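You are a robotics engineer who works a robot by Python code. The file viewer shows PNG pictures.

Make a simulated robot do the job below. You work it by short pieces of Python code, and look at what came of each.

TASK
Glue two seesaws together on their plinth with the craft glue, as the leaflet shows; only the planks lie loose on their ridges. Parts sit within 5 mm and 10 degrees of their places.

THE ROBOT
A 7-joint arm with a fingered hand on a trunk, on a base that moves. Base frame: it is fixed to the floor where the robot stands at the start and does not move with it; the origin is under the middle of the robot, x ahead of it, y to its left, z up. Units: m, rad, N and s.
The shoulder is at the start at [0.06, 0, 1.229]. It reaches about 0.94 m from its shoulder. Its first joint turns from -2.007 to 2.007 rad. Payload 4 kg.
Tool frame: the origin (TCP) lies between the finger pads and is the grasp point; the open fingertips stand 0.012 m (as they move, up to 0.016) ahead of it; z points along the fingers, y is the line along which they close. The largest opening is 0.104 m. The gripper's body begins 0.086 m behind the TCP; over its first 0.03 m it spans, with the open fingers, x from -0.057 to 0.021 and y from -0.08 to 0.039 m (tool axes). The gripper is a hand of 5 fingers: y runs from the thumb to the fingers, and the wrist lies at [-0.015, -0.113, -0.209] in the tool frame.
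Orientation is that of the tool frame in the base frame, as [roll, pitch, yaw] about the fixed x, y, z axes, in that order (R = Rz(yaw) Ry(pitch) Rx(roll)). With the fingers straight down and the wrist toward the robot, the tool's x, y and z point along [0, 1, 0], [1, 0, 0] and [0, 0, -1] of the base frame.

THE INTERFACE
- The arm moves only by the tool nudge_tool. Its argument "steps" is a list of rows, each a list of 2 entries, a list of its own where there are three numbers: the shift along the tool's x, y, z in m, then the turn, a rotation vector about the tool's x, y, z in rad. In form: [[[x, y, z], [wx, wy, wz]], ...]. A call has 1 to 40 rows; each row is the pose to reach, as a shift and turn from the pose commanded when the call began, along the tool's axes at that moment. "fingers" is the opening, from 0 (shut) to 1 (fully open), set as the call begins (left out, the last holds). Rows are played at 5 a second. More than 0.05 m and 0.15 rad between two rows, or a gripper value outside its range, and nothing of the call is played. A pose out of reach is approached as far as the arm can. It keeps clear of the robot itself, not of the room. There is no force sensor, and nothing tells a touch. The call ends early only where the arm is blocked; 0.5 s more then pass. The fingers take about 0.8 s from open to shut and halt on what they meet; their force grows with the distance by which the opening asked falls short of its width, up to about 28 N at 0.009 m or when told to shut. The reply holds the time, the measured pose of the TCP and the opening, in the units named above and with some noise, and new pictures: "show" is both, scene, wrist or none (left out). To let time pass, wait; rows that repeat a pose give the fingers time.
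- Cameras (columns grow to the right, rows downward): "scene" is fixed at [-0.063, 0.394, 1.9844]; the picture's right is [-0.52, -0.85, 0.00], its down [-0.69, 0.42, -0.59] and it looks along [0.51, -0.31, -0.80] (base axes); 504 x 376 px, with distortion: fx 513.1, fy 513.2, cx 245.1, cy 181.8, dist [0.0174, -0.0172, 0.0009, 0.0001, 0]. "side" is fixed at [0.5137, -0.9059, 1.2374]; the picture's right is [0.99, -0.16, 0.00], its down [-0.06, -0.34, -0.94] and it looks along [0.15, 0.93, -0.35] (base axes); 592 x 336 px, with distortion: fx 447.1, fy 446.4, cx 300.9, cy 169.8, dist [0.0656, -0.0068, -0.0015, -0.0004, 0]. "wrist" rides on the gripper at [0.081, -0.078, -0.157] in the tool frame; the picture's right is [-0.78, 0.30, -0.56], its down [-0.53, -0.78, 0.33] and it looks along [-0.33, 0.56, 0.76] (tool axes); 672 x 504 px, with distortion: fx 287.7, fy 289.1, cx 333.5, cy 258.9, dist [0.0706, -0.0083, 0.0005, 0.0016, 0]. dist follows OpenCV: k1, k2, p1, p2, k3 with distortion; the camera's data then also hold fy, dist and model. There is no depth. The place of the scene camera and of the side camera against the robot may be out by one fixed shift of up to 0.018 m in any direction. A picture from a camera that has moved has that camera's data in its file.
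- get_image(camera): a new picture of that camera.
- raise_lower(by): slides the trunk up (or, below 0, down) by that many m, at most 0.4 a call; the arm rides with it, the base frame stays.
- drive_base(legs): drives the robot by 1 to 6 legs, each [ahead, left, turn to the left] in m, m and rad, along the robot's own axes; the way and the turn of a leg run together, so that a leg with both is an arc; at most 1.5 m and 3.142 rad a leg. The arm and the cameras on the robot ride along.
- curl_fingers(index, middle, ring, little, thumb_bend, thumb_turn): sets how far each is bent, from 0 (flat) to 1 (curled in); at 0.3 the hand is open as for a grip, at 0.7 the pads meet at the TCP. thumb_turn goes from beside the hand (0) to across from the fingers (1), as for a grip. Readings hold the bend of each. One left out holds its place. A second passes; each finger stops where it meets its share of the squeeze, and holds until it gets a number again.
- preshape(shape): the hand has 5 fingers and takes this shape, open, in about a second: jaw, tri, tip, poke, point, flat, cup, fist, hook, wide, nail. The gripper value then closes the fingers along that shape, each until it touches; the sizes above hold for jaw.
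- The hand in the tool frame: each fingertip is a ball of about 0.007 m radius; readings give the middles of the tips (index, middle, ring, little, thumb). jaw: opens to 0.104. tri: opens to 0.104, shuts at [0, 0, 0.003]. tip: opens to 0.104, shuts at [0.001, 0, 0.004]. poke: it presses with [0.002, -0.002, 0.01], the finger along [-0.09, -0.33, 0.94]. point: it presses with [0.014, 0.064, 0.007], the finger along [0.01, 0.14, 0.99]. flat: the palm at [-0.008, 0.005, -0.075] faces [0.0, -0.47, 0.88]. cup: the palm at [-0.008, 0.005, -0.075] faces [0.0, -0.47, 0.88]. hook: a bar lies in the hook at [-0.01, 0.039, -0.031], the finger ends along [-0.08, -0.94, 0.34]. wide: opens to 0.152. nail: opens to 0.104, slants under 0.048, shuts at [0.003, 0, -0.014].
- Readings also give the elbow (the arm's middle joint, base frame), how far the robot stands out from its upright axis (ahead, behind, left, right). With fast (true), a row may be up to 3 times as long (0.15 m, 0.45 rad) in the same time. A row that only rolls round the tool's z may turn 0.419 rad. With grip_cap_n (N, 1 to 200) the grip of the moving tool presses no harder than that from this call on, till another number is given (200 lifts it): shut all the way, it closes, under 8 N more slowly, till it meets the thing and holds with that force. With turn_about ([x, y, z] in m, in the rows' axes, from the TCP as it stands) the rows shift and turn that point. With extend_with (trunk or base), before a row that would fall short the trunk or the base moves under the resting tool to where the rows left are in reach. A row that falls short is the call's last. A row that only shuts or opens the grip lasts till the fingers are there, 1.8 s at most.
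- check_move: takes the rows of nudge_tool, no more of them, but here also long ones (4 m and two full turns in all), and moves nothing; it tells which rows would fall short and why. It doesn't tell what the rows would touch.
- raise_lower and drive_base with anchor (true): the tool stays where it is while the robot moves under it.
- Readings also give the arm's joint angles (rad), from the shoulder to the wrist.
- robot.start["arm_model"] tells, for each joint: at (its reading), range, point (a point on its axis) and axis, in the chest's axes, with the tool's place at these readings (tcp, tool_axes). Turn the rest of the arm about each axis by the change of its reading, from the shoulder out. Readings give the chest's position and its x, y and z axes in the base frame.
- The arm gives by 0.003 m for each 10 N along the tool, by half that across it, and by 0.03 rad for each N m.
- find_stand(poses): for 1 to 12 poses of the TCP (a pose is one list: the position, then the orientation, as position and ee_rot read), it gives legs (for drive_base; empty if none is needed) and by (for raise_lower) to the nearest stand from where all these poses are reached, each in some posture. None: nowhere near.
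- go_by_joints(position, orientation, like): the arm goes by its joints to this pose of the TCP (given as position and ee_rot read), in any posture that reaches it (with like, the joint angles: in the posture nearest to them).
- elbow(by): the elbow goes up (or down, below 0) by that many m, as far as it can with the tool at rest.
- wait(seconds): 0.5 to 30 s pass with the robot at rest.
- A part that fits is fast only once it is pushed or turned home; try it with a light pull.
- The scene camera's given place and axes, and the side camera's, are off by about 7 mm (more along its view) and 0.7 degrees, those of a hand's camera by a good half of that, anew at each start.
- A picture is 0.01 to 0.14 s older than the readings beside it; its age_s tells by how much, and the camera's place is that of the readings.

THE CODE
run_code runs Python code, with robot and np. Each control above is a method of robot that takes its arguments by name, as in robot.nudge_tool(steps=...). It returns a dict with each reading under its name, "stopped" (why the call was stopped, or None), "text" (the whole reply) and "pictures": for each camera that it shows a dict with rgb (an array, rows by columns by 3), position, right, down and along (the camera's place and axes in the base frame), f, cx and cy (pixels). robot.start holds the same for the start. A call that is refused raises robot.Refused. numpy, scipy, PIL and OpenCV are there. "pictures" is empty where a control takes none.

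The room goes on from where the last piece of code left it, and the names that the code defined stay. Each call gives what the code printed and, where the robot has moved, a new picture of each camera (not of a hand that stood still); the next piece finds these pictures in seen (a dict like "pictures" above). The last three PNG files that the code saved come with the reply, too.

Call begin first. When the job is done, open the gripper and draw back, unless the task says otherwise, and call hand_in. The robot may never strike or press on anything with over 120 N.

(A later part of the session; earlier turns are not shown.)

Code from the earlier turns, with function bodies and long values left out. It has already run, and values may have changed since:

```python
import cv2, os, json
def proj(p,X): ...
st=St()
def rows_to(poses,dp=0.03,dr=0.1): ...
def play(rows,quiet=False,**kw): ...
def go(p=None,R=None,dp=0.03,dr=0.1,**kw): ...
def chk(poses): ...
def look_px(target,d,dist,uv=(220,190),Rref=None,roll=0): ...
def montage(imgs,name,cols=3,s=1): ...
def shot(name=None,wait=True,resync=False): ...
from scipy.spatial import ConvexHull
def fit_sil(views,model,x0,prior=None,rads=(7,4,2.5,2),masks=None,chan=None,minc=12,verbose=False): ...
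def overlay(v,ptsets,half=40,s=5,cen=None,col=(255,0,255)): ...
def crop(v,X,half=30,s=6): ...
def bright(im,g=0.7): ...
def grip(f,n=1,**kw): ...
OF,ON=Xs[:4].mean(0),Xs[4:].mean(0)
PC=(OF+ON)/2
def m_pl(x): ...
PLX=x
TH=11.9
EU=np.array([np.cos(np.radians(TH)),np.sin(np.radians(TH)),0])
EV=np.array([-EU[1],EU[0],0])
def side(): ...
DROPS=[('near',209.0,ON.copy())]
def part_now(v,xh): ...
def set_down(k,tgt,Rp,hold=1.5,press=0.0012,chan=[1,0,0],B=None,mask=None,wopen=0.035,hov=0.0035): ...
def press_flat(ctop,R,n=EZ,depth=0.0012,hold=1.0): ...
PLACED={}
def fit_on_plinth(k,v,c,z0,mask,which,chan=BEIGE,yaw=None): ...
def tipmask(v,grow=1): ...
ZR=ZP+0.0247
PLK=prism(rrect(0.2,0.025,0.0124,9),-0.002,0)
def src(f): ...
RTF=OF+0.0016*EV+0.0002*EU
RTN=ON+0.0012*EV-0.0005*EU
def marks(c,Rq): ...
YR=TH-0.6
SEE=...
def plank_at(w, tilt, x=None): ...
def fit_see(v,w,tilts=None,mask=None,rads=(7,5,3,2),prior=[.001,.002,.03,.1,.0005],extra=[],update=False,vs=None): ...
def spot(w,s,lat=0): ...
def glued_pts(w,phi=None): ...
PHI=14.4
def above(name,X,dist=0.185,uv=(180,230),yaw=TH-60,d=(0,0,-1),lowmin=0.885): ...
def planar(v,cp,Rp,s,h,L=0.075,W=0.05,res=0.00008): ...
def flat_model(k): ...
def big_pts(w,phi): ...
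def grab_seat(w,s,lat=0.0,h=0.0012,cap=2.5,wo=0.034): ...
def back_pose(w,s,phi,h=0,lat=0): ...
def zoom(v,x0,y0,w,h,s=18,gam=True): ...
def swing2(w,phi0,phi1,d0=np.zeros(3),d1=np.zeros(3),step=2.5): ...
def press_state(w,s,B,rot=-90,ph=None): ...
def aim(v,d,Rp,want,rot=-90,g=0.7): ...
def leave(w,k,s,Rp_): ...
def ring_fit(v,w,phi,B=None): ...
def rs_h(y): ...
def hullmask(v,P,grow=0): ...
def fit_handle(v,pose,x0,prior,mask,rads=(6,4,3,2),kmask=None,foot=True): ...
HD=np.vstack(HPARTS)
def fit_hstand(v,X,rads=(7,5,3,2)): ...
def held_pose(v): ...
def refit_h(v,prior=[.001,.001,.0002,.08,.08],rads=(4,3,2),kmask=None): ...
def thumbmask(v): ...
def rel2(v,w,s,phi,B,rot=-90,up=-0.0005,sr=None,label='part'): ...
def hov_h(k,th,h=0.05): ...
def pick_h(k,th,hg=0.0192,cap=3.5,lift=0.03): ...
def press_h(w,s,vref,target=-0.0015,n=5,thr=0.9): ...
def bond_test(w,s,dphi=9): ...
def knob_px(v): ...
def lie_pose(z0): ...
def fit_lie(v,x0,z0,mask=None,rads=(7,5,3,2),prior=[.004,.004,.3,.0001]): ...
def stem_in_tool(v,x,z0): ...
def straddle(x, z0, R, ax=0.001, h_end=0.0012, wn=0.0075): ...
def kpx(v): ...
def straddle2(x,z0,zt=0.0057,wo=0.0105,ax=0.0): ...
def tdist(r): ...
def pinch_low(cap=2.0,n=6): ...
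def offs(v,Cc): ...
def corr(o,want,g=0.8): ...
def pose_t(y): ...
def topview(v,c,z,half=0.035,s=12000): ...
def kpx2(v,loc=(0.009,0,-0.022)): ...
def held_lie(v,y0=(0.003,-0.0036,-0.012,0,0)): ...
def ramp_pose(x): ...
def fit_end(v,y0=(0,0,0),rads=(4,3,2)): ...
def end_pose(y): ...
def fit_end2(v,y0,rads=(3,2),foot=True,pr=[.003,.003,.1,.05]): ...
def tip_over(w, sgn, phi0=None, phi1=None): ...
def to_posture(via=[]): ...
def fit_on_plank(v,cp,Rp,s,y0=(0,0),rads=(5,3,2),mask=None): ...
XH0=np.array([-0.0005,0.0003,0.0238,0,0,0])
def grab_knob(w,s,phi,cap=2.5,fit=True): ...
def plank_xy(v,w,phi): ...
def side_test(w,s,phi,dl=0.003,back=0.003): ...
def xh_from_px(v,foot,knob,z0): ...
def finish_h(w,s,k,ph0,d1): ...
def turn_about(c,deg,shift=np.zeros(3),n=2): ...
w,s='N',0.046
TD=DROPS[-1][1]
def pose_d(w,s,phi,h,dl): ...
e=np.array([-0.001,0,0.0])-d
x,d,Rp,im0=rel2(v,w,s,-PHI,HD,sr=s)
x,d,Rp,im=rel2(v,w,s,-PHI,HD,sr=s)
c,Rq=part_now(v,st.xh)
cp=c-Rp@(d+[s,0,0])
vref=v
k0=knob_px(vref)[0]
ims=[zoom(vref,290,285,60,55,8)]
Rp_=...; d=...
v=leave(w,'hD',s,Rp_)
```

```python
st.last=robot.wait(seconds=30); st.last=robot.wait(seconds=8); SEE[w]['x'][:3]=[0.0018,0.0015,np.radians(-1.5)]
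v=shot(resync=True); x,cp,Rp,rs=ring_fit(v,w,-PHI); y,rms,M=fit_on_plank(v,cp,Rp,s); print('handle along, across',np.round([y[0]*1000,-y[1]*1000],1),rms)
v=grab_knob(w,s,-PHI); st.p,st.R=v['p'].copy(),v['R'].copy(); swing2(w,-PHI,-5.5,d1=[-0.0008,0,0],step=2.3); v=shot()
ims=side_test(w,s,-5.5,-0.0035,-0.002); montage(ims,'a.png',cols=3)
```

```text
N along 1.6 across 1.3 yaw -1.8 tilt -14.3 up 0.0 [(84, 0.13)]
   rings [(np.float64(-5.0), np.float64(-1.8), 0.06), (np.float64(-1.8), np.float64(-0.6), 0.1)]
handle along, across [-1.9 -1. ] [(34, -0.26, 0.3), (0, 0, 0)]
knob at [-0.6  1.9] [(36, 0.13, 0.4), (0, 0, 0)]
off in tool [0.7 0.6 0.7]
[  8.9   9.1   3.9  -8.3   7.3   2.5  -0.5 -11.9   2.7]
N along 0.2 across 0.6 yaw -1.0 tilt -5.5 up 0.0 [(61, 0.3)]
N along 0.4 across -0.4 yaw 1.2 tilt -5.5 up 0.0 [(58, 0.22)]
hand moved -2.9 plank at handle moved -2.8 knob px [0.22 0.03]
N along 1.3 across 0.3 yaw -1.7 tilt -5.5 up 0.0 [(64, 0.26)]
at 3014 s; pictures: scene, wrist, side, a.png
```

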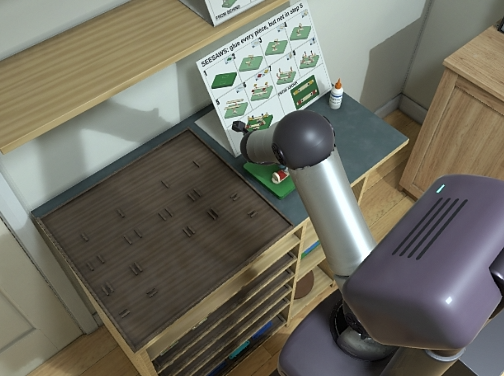

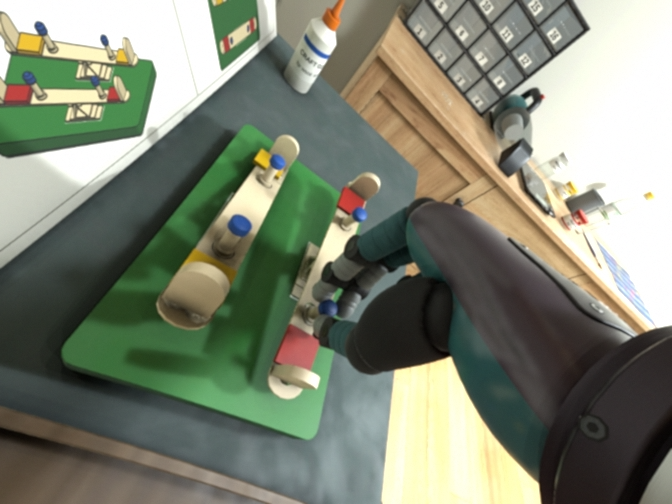

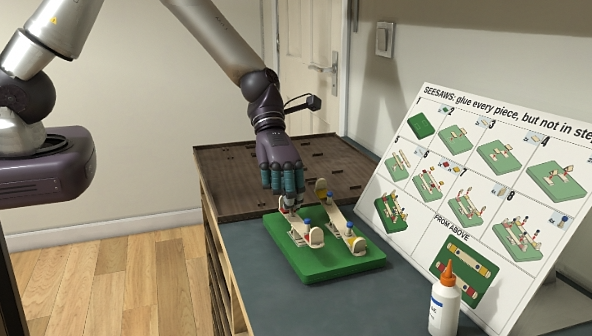

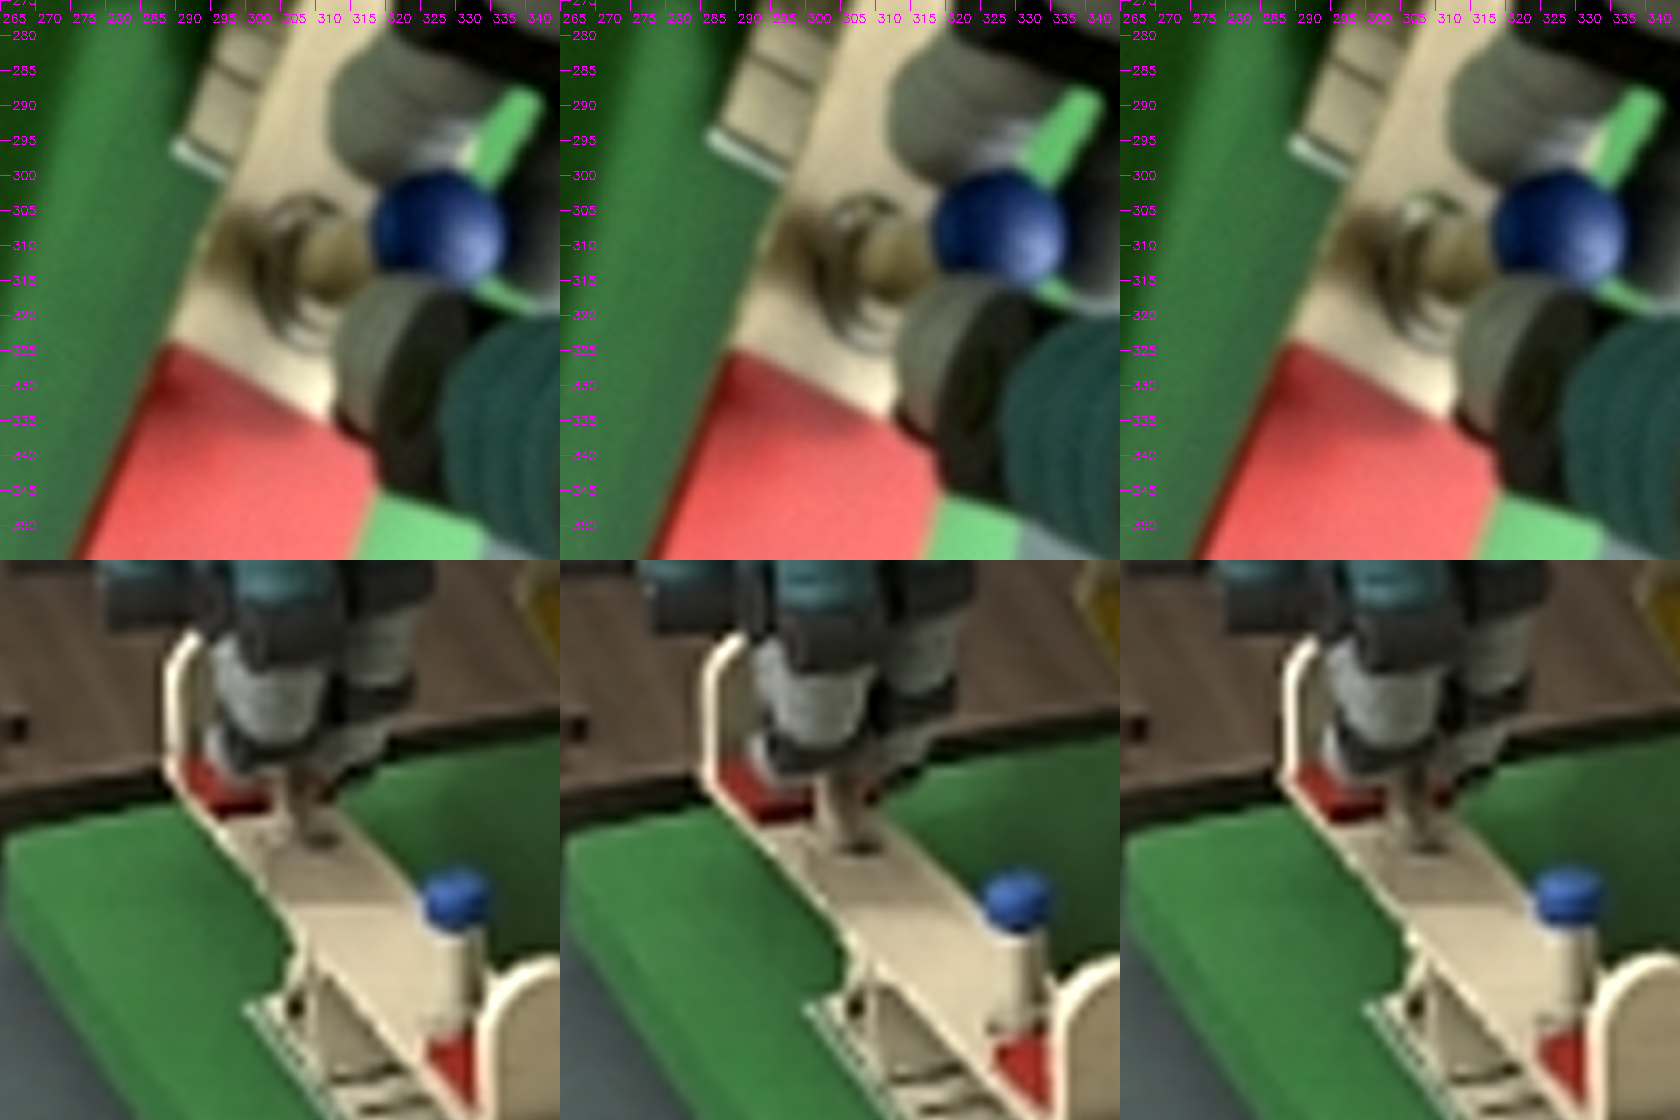

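```python
SEE[w]['x'][:3]=[0.0006,0.0002,np.radians(-1.0)]
swing2(w,-5.5,0.0,d1=[-0.0008,0,0],step=2.0); v=shot()
def level_fit(v,w,phi=0):
    c,Rq=part_now(v,st.xh); v['mask']=tipmask(v); SEE[w]['x'][4]=0
    x,(cp,Rp)=fit_see(v,w,tilts=(phi,),extra=big_pts(w,phi),prior=[.002,.003,.03,.03,.00003],rads=(7,5,3,2)); return x,cp,Rp
x,cp,Rp=level_fit(v,w); c,Rq=part_now(v,st.xh); print('handle base above level',round((c[2]-ZR-0.002)*1000,1),'hand tilt',np.degrees(np.arcsin(Rq[:,2]@EV)).round(1))
sd_=side(); c0,R0_=plank_at(w,0)
montage([bright(overlay(v,[PLK@Rp.T+cp]+marks(cp,Rp),130,3,cen=proj(v,cp)[0]+[0,20])),bright(overlay(sd_,[PLK@R0_.T+c0],49,8))],'a.png',cols=2)
```

```text
N along -0.5 across 1.8 yaw -1.8 tilt 3.2 up 0.0 [(60, 0.18)]
handle base above level 0.1 hand tilt -0.1
at 3016 s; pictures: scene, wrist, side, a.png
```

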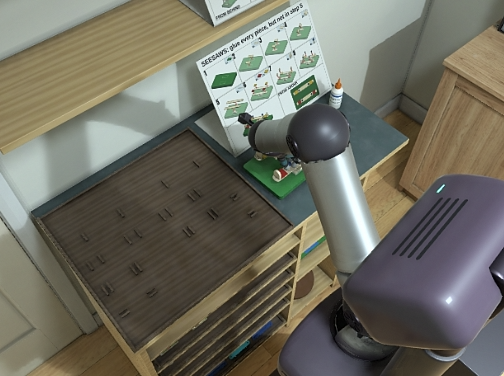

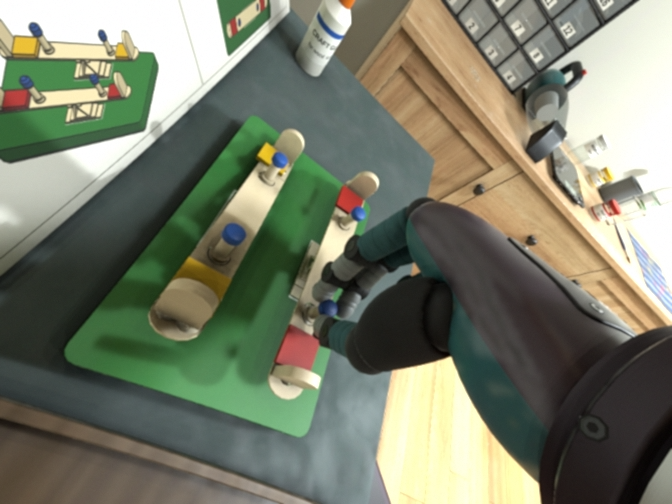

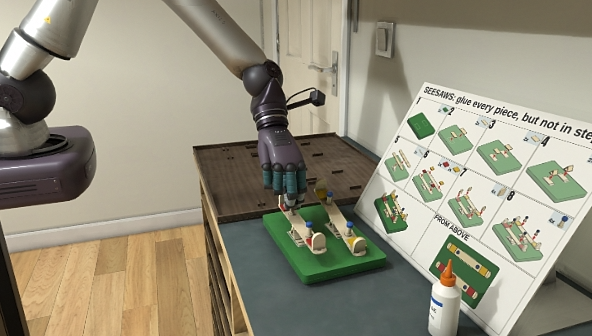

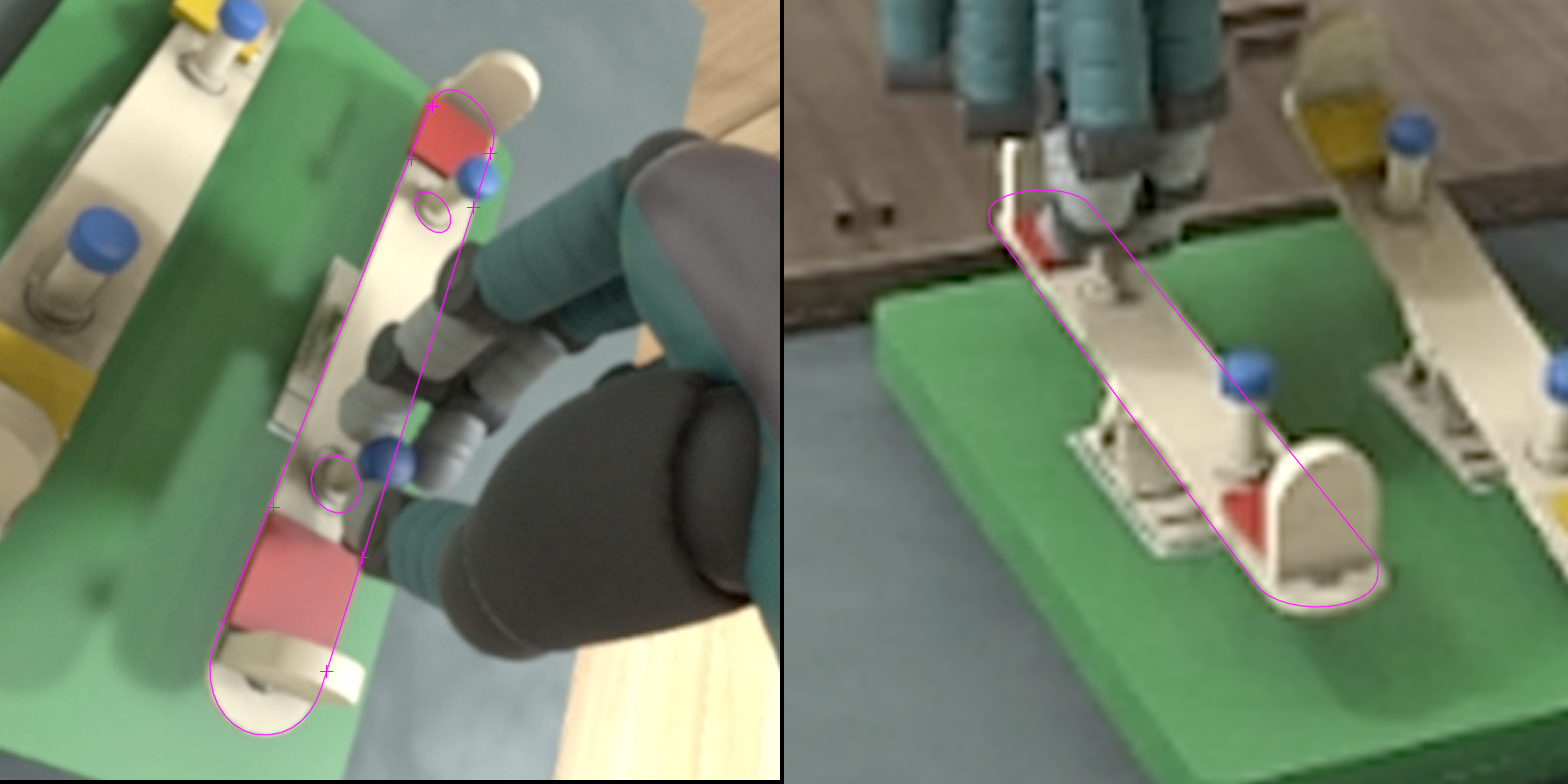

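```python
grip(0.016/0.104); grip(0.024/0.104); st.last=robot.wait(seconds=1.5); s1=side(); go(st.p+[0,0,0.02],dp=0.005,quiet=True); go(st.p+[0,0,0.05],dp=0.012,quiet=True); st.last=robot.wait(seconds=3); v=shot(resync=True); s2=side()
SEE[w]['x'][3]=0; x,cp,Rp,rs=ring_fit(v,w,0)
montage([bright(overlay(v,[PLK@Rp.T+cp]+marks(cp,Rp),100,6,cen=proj(v,cp)[0])),bright(overlay(s1,[PLK@R0_.T+c0],50,6)),bright(overlay(s2,[PLK@R0_.T+c0],50,6))][1:]+[bright(overlay(v,[PLK@Rp.T+cp]+marks(cp,Rp),100,3,cen=proj(v,cp)[0]))],'a.png',cols=3)
```

```text
N along -0.7 across 0.8 yaw -0.5 tilt 0.0 up 0.0 [(72, 0.08)]
   rings [(np.float64(-0.0), np.float64(0.2), 0.07), (np.float64(-2.0), np.float64(0.0), 0.11)]
at 3026 s; pictures: scene, wrist, side, a.png
```

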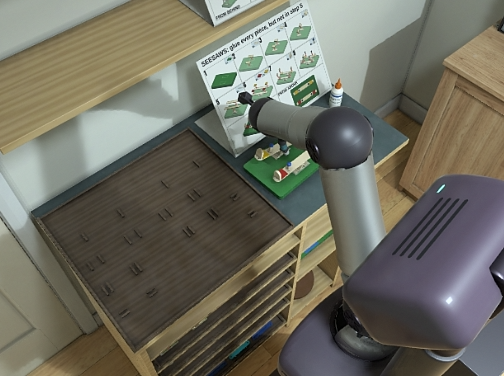

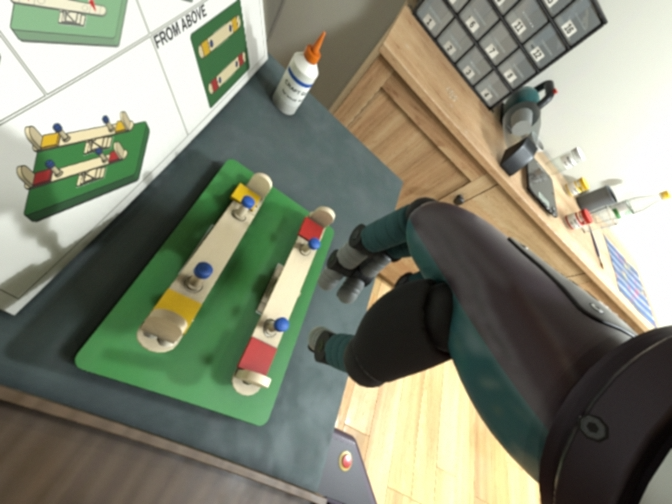

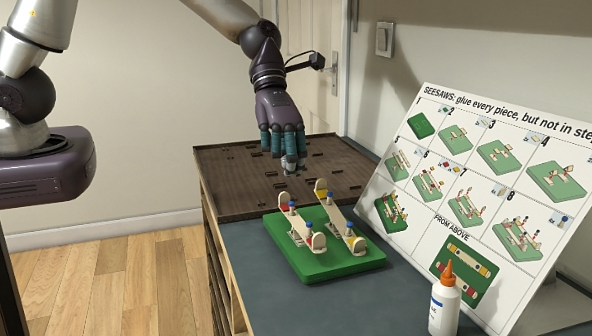

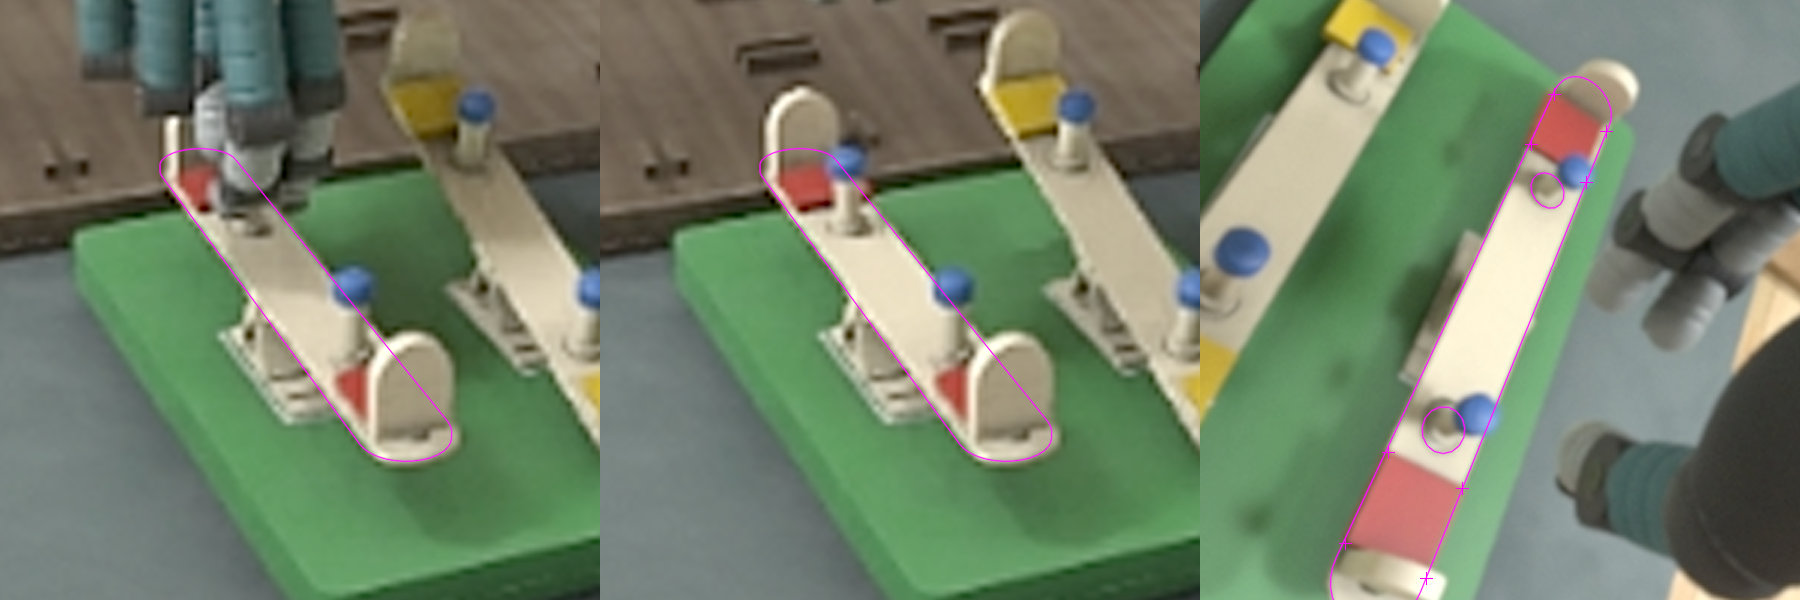

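```python
SEE['N']['x']=np.array([-0.0007,0.0008,np.radians(-0.6),0,0])
w,s='F',-0.046; st.xh=XH0.copy(); pA_,RA_=back_pose(w,s,PHI,0.06)
path=[(np.r_[pA_[:2],0.96],RA_),(pA_,RA_)]; c_=chk(path+[back_pose(w,s,PHI,0),back_pose(w,s,0,0)]); assert c_.startswith('every'),c_
play(rows_to(path,0.03,0.12),quiet=True); v=shot(resync=True); x,cp,Rp,rs=ring_fit(v,w,PHI); y,rms,M=fit_on_plank(v,cp,Rp,s); print('handle along, across',np.round([y[0]*1000,-y[1]*1000],1),rms,st.last['joint angles'])
v=grab_knob(w,s,PHI); st.p,st.R=v['p'].copy(),v['R'].copy(); swing2(w,PHI,5.5,d1=[0.0008,0,0],step=2.3); v=shot()
ims=side_test(w,s,5.5,-0.003,-0.0025); montage(ims,'a.png',cols=3)
```

```text
F along -2.0 across -2.3 yaw -1.1 tilt 14.3 up -0.0 [(134, 0.09)]
   rings [(np.float64(0.8), np.float64(-0.2), 0.15), (np.float64(0.2), np.float64(0.0), 0.18)]
handle along, across [ 0.4 -0.2] [(32, -0.11, 0.21), (0, 0, 0)] [0.51, 0.829, -0.009, 1.182, -0.407, 0.965, 1.255]
knob at [-0.2  1.6] [(36, 0.19, 0.26), (0, 0, 0)]
off in tool [ 0.7  0.8 -0.6]
[  9.3   5.    5.2  -9.    6.5   3.7  -0.8 -14.1   3.2]
F along -2.0 across -2.5 yaw 0.0 tilt 5.5 up -0.0 [(150, 0.31)]
F along -2.0 across -5.2 yaw -0.7 tilt 5.5 up -0.0 [(134, 0.35)]
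hand moved -3.2 plank at handle moved -3.3 knob px [-0.02 -0.03]
F along -2.0 across -2.9 yaw -0.1 tilt 5.5 up -0.0 [(151, 0.3)]
at 3039 s; pictures: scene, wrist, side, a.png
```

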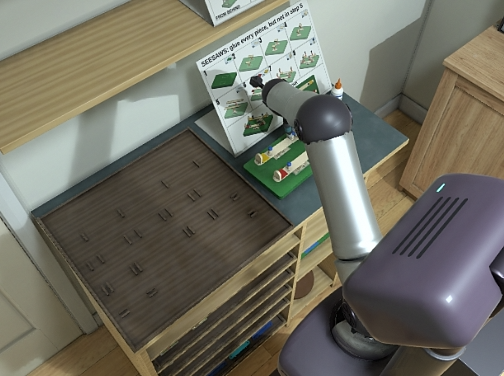

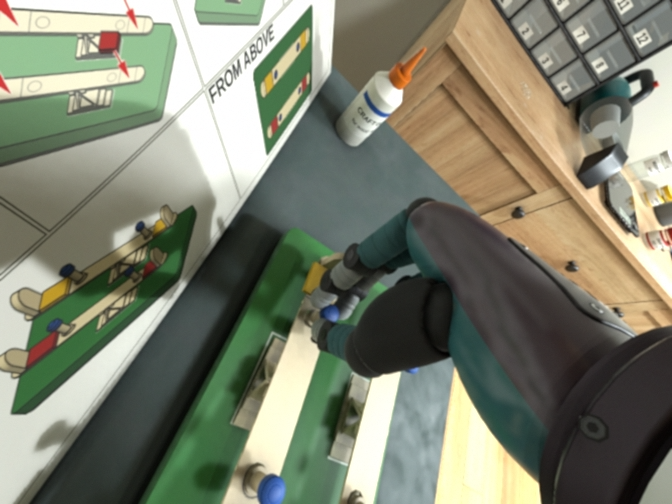

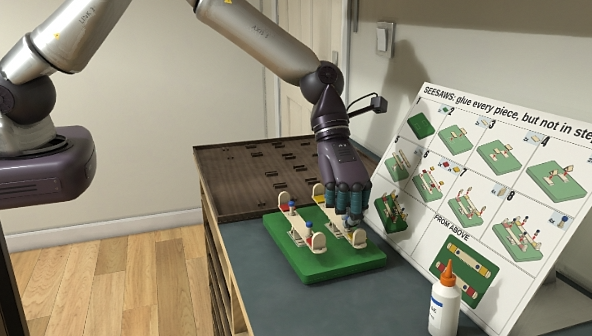

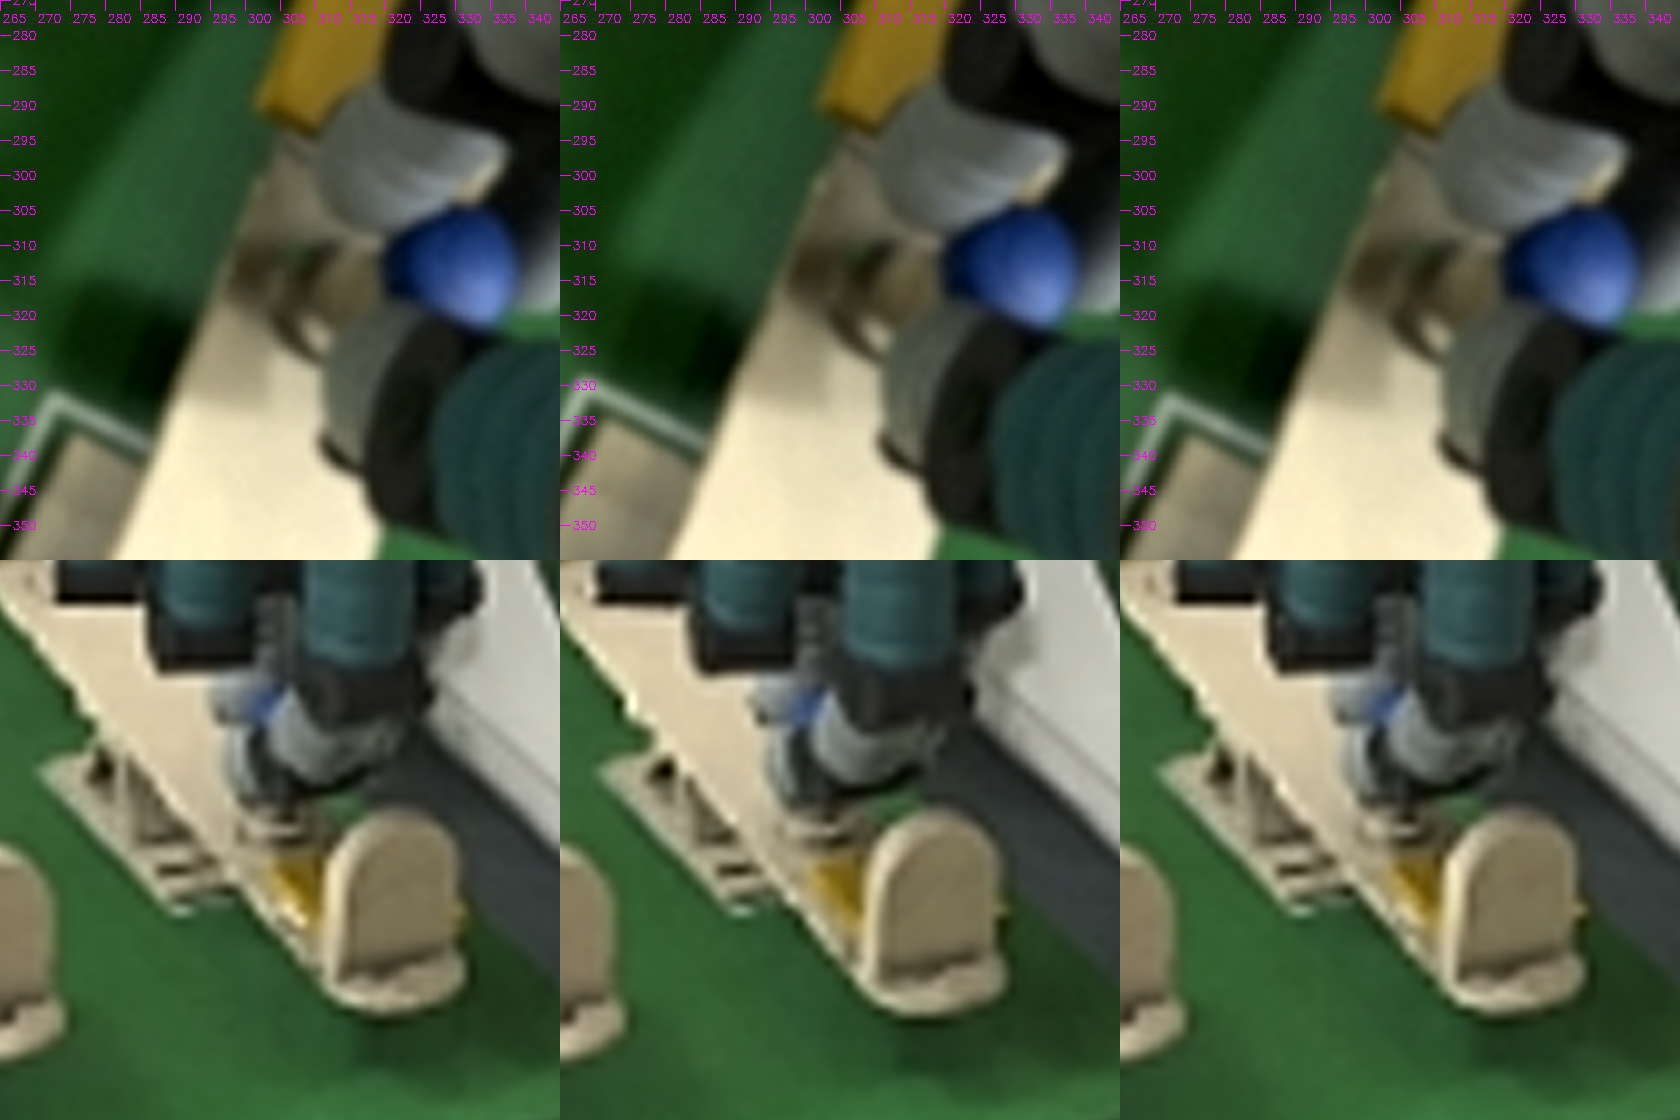

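```python
SEE[w]['x'][:3]=[-0.001,-0.002,np.radians(-0.3)]
swing2(w,5.5,0.0,d1=[0.001,-0.001,0],step=2.0); v=shot(); c,Rq=part_now(v,st.xh); print('handle base above level',round((c[2]-ZR-0.002)*1000,1),'hand tilt',np.degrees(np.arcsin(Rq[:,2]@EV)).round(1))
SEE[w]['x'][:4]=[0,-0.001,np.radians(-0.3),0]; c0,R0_=plank_at(w,0); s0=side()
grip(0.016/0.104); grip(0.024/0.104); st.last=robot.wait(seconds=1.5); s1=side(); go(st.p+[0,0,0.02],dp=0.005,quiet=True); go(st.p+[0,0,0.05],dp=0.012,quiet=True); st.last=robot.wait(seconds=3); v=shot(resync=True); s2=side()
x,cp,Rp,rs=ring_fit(v,w,0)
montage([bright(overlay(s0,[PLK@R0_.T+c0],50,6)),bright(overlay(s2,[PLK@R0_.T+c0],50,6)),bright(overlay(v,[PLK@Rp.T+cp]+marks(cp,Rp),150,2,cen=proj(v,cp)[0]))],'a.png',cols=3)
```

```text
handle base above level 0.3 hand tilt 0.1
F along -0.0 across -2.9 yaw 0.1 tilt -0.0 up -0.0 [(135, 0.06)]
   rings [(np.float64(0.4), np.float64(-0.2), 0.14), (np.float64(-0.2), np.float64(0.2), 0.16)]
at 3051 s; pictures: scene, wrist, side, a.png
```

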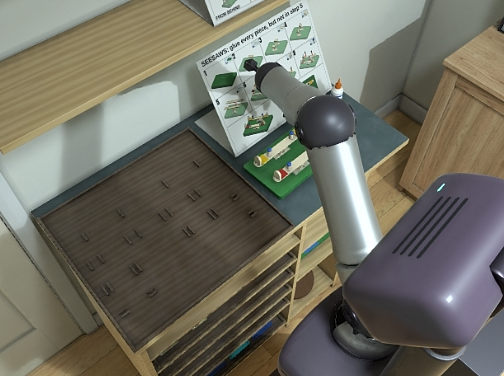

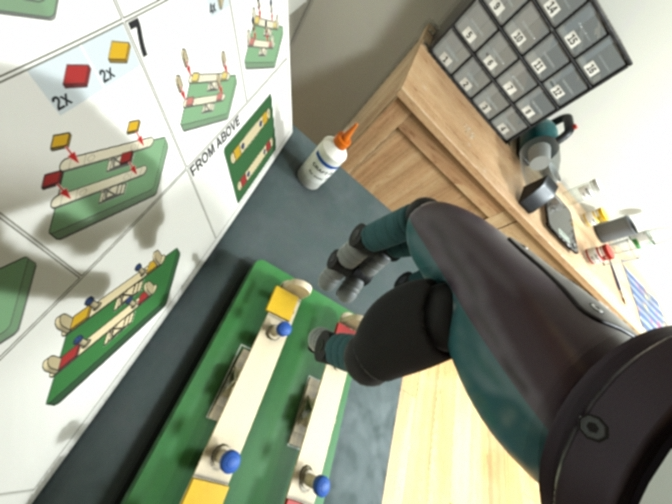

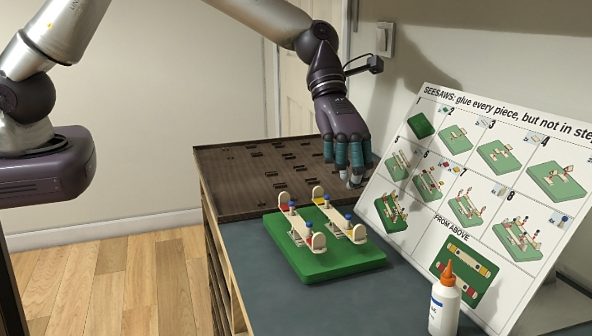

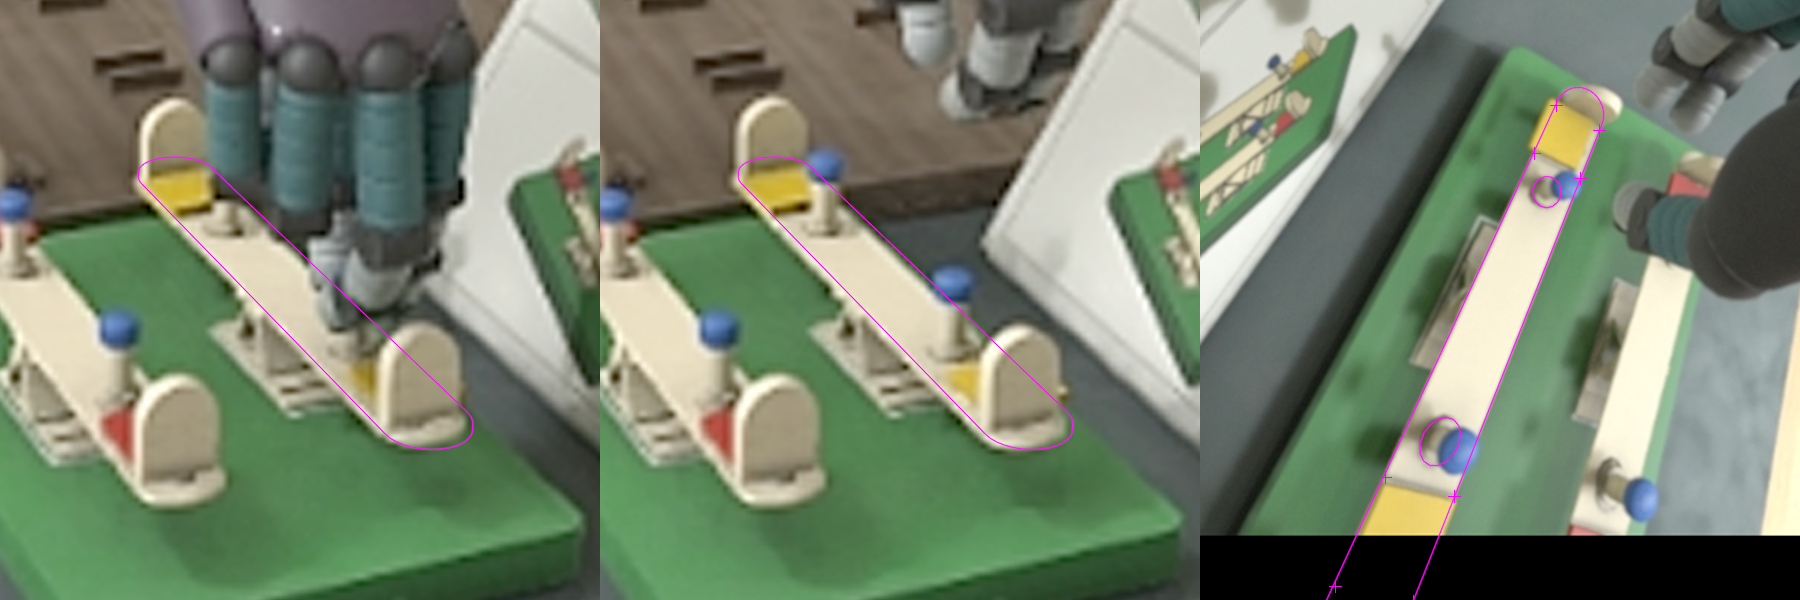

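```python
for d_ in DROPS:
    X_=np.array(d_[2]); print(d_[0],d_[1],np.round([(X_-np.r_[PC[:2],0])@EV*1000,(X_-np.r_[PC[:2],0])@EU*1000,X_[2]*1000],1))
print(PLACED)
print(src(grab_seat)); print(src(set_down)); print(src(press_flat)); print(flat_model('rA')[2].min(0),flat_model('rA')[2].max(0)); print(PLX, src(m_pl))
```

```text
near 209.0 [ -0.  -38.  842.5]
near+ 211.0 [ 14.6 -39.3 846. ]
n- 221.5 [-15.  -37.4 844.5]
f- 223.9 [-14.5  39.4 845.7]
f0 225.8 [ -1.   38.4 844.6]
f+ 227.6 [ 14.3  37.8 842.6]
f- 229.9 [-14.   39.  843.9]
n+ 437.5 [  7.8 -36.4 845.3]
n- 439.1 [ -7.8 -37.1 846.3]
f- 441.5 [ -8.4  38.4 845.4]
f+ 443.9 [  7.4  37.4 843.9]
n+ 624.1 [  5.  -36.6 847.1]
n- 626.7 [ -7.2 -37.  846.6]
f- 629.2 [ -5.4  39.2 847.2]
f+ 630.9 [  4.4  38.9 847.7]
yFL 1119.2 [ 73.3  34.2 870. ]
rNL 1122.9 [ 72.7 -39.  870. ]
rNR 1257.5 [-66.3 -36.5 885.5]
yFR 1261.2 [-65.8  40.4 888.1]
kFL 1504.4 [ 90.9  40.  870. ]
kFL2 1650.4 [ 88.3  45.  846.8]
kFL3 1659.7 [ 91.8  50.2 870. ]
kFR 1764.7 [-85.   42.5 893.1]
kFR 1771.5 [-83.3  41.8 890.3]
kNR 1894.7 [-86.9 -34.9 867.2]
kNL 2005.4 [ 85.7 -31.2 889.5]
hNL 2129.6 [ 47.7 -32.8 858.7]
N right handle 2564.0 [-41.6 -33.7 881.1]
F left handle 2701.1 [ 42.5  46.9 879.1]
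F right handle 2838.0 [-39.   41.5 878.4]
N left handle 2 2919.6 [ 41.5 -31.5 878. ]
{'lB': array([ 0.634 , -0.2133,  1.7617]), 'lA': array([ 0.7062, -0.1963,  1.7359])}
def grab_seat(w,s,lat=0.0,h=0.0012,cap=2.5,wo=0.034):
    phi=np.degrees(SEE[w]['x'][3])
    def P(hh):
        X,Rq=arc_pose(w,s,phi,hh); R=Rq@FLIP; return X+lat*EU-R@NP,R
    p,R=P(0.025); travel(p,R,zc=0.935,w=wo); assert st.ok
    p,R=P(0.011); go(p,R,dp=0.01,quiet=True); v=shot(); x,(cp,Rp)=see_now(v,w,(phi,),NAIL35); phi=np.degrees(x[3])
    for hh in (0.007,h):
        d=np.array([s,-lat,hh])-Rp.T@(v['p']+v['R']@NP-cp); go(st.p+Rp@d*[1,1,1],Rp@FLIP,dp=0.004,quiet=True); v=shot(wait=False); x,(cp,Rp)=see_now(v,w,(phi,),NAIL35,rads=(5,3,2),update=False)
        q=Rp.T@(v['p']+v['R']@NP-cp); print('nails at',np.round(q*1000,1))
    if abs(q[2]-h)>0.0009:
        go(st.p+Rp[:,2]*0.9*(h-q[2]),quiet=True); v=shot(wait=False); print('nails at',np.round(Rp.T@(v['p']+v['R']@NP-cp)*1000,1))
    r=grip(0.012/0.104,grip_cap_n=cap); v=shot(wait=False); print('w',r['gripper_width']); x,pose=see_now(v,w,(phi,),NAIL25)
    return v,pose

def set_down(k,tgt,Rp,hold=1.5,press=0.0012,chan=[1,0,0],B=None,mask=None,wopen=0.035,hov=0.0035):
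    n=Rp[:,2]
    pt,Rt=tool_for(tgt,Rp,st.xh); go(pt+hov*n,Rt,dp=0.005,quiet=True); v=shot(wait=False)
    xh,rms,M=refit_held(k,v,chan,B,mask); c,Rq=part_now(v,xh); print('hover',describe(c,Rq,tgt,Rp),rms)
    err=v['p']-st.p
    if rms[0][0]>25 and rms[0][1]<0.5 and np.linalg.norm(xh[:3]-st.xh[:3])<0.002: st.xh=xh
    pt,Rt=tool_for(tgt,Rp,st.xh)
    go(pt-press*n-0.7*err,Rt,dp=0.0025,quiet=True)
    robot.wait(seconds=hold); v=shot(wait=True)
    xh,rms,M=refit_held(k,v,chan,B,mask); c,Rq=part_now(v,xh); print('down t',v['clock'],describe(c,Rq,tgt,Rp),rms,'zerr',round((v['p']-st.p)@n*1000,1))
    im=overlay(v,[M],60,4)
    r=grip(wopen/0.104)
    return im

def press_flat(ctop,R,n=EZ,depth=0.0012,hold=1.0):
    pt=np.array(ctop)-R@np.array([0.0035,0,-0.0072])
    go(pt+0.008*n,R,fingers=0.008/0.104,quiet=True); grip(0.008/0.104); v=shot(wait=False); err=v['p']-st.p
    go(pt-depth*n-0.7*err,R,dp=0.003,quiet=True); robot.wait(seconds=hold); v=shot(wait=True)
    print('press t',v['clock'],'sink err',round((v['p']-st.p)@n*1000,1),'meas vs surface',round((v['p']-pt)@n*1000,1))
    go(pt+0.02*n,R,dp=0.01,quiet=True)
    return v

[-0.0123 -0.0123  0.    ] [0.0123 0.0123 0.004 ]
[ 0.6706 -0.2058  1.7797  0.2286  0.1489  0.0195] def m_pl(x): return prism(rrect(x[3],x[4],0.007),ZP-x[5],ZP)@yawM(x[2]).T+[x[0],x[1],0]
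at 3051 s; pictures: none, as the robot has not moved
```

```python
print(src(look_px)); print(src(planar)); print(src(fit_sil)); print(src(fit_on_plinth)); print(OF,ON,RTF,RTN,YR,TH)
print((OF-np.r_[PC[:2],0])@np.c_[EV,EU],(ON-np.r_[PC[:2],0])@np.c_[EV,EU],(RTF[:2]-PC[:2])@np.c_[EV,EU][:2],(RTN[:2]-PC[:2])@np.c_[EV,EU][:2])
SEE['F']['x']=np.array([0,-0.0027,0,0,0.])
```

```text
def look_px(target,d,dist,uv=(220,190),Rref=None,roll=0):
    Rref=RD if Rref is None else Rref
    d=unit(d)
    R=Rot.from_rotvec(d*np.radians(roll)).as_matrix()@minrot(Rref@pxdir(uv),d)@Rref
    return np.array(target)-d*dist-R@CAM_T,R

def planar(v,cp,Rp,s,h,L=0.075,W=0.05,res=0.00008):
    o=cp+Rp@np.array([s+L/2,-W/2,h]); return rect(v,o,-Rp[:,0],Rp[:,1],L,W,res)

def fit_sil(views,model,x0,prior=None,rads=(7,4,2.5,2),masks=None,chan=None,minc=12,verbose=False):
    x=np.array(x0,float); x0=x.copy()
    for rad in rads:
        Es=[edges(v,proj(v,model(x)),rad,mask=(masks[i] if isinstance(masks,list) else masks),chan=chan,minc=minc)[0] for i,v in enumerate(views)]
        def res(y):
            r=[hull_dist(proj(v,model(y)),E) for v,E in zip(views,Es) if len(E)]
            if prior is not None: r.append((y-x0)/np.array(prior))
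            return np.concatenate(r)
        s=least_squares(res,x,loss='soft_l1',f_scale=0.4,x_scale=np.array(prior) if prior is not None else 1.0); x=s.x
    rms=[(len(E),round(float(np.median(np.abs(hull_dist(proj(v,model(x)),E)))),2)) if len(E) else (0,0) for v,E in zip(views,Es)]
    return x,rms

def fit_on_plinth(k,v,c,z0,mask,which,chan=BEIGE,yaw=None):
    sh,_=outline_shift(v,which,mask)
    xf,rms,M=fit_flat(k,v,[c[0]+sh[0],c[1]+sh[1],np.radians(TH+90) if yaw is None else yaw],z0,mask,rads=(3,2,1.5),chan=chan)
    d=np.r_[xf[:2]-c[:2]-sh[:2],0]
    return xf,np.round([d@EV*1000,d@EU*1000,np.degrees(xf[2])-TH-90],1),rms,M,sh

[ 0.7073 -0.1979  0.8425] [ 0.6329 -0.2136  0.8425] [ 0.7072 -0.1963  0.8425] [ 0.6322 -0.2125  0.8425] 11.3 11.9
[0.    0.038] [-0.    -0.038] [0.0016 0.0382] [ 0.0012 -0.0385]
at 3051 s; pictures: none, as the robot has not moved
```

```python
grip(0.01/0.104); go(st.p+[0,0,0.04],dp=0.02,quiet=True)
def plinth_fit(v):
    m=tipmask(v,3)
    for w_ in 'FN':
        c_,R_=plank_at(w_,np.degrees(SEE[w_]['x'][3]))
        for P_ in [PLK@R_.T+c_]+glued_pts(w_,np.degrees(SEE[w_]['x'][3])):
            uv=proj(v,P_); mm=np.zeros_like(m); cv2.fillPoly(mm,[np.round(uv[ConvexHull(uv).vertices]).astype(np.int32)],1); m|=cv2.dilate(mm,np.ones((9,9),'u1'))
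    model=lambda y: m_pl([PLX[0]+y[0],PLX[1]+y[1],PLX[2]+y[2],*PLX[3:]])+[0,0,y[3]]
    y,rms=fit_sil([v],model,np.zeros(4),prior=[.003,.003,.02,.002],masks=[m],chan=[0,2,-2],rads=(6,4,3,2),minc=10); return y,rms,model(y)
def survey_view(v):
    v['mask']=tipmask(v); y,rms,M=plinth_fit(v); sh=np.array([y[0],y[1],y[3]]); print('plinth shift',np.round([sh@EV*1e3,sh@EU*1e3,sh[2]*1e3],1),'yaw',round(np.degrees(y[2]),2),rms)
    u=dict(v); u['position']=v['position']-sh; u['p']=v['p']-sh; outs=[M-sh]; res={}
    for w_ in 'FN':
        x,(cp,Rp)=fit_see(u,w_,tilts=(0,),extra=big_pts(w_,0),prior=[.002,.003,.03,.0005,.00003],rads=(6,4,3,2)); outs+=[PLK@Rp.T+cp]; res[w_]=(x,cp,Rp)
    return u,res,outs
SV={}
for nm,s_ in (('svL',0.045),('svR',-0.045)):
    v=above(nm,np.r_[PC[:2],ZR]+s_*EV-0.005*EU,dist=0.255,lowmin=0.93); SV[nm]=survey_view(v)
montage([overlay(SV[nm][0],SV[nm][2],160,3) for nm in SV],'a.png',cols=2)
```

```text
svL low 0.958 leaflet 0.499 bottle 0.219
plinth shift [ 0.1 -1.7  0.4] yaw -0.15 [(551, 0.17)]
F along -0.0 across -2.2 yaw 0.2 tilt -0.0 up 0.0 [(102, 0.08)]
N along -0.7 across 2.6 yaw -0.5 tilt -0.0 up 0.0 [(59, 0.06)]
svR low 0.958 leaflet 0.502 bottle 0.144
plinth shift [ 0.7 -0.3  1.4] yaw 0.0 [(463, 0.11)]
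F along -0.1 across -2.3 yaw 0.1 tilt -0.0 up 0.0 [(75, 0.09)]
N along -0.6 across 2.4 yaw -0.5 tilt 0.0 up -0.0 [(103, 0.08)]
at 3058 s; pictures: scene, wrist, side, a.png
```

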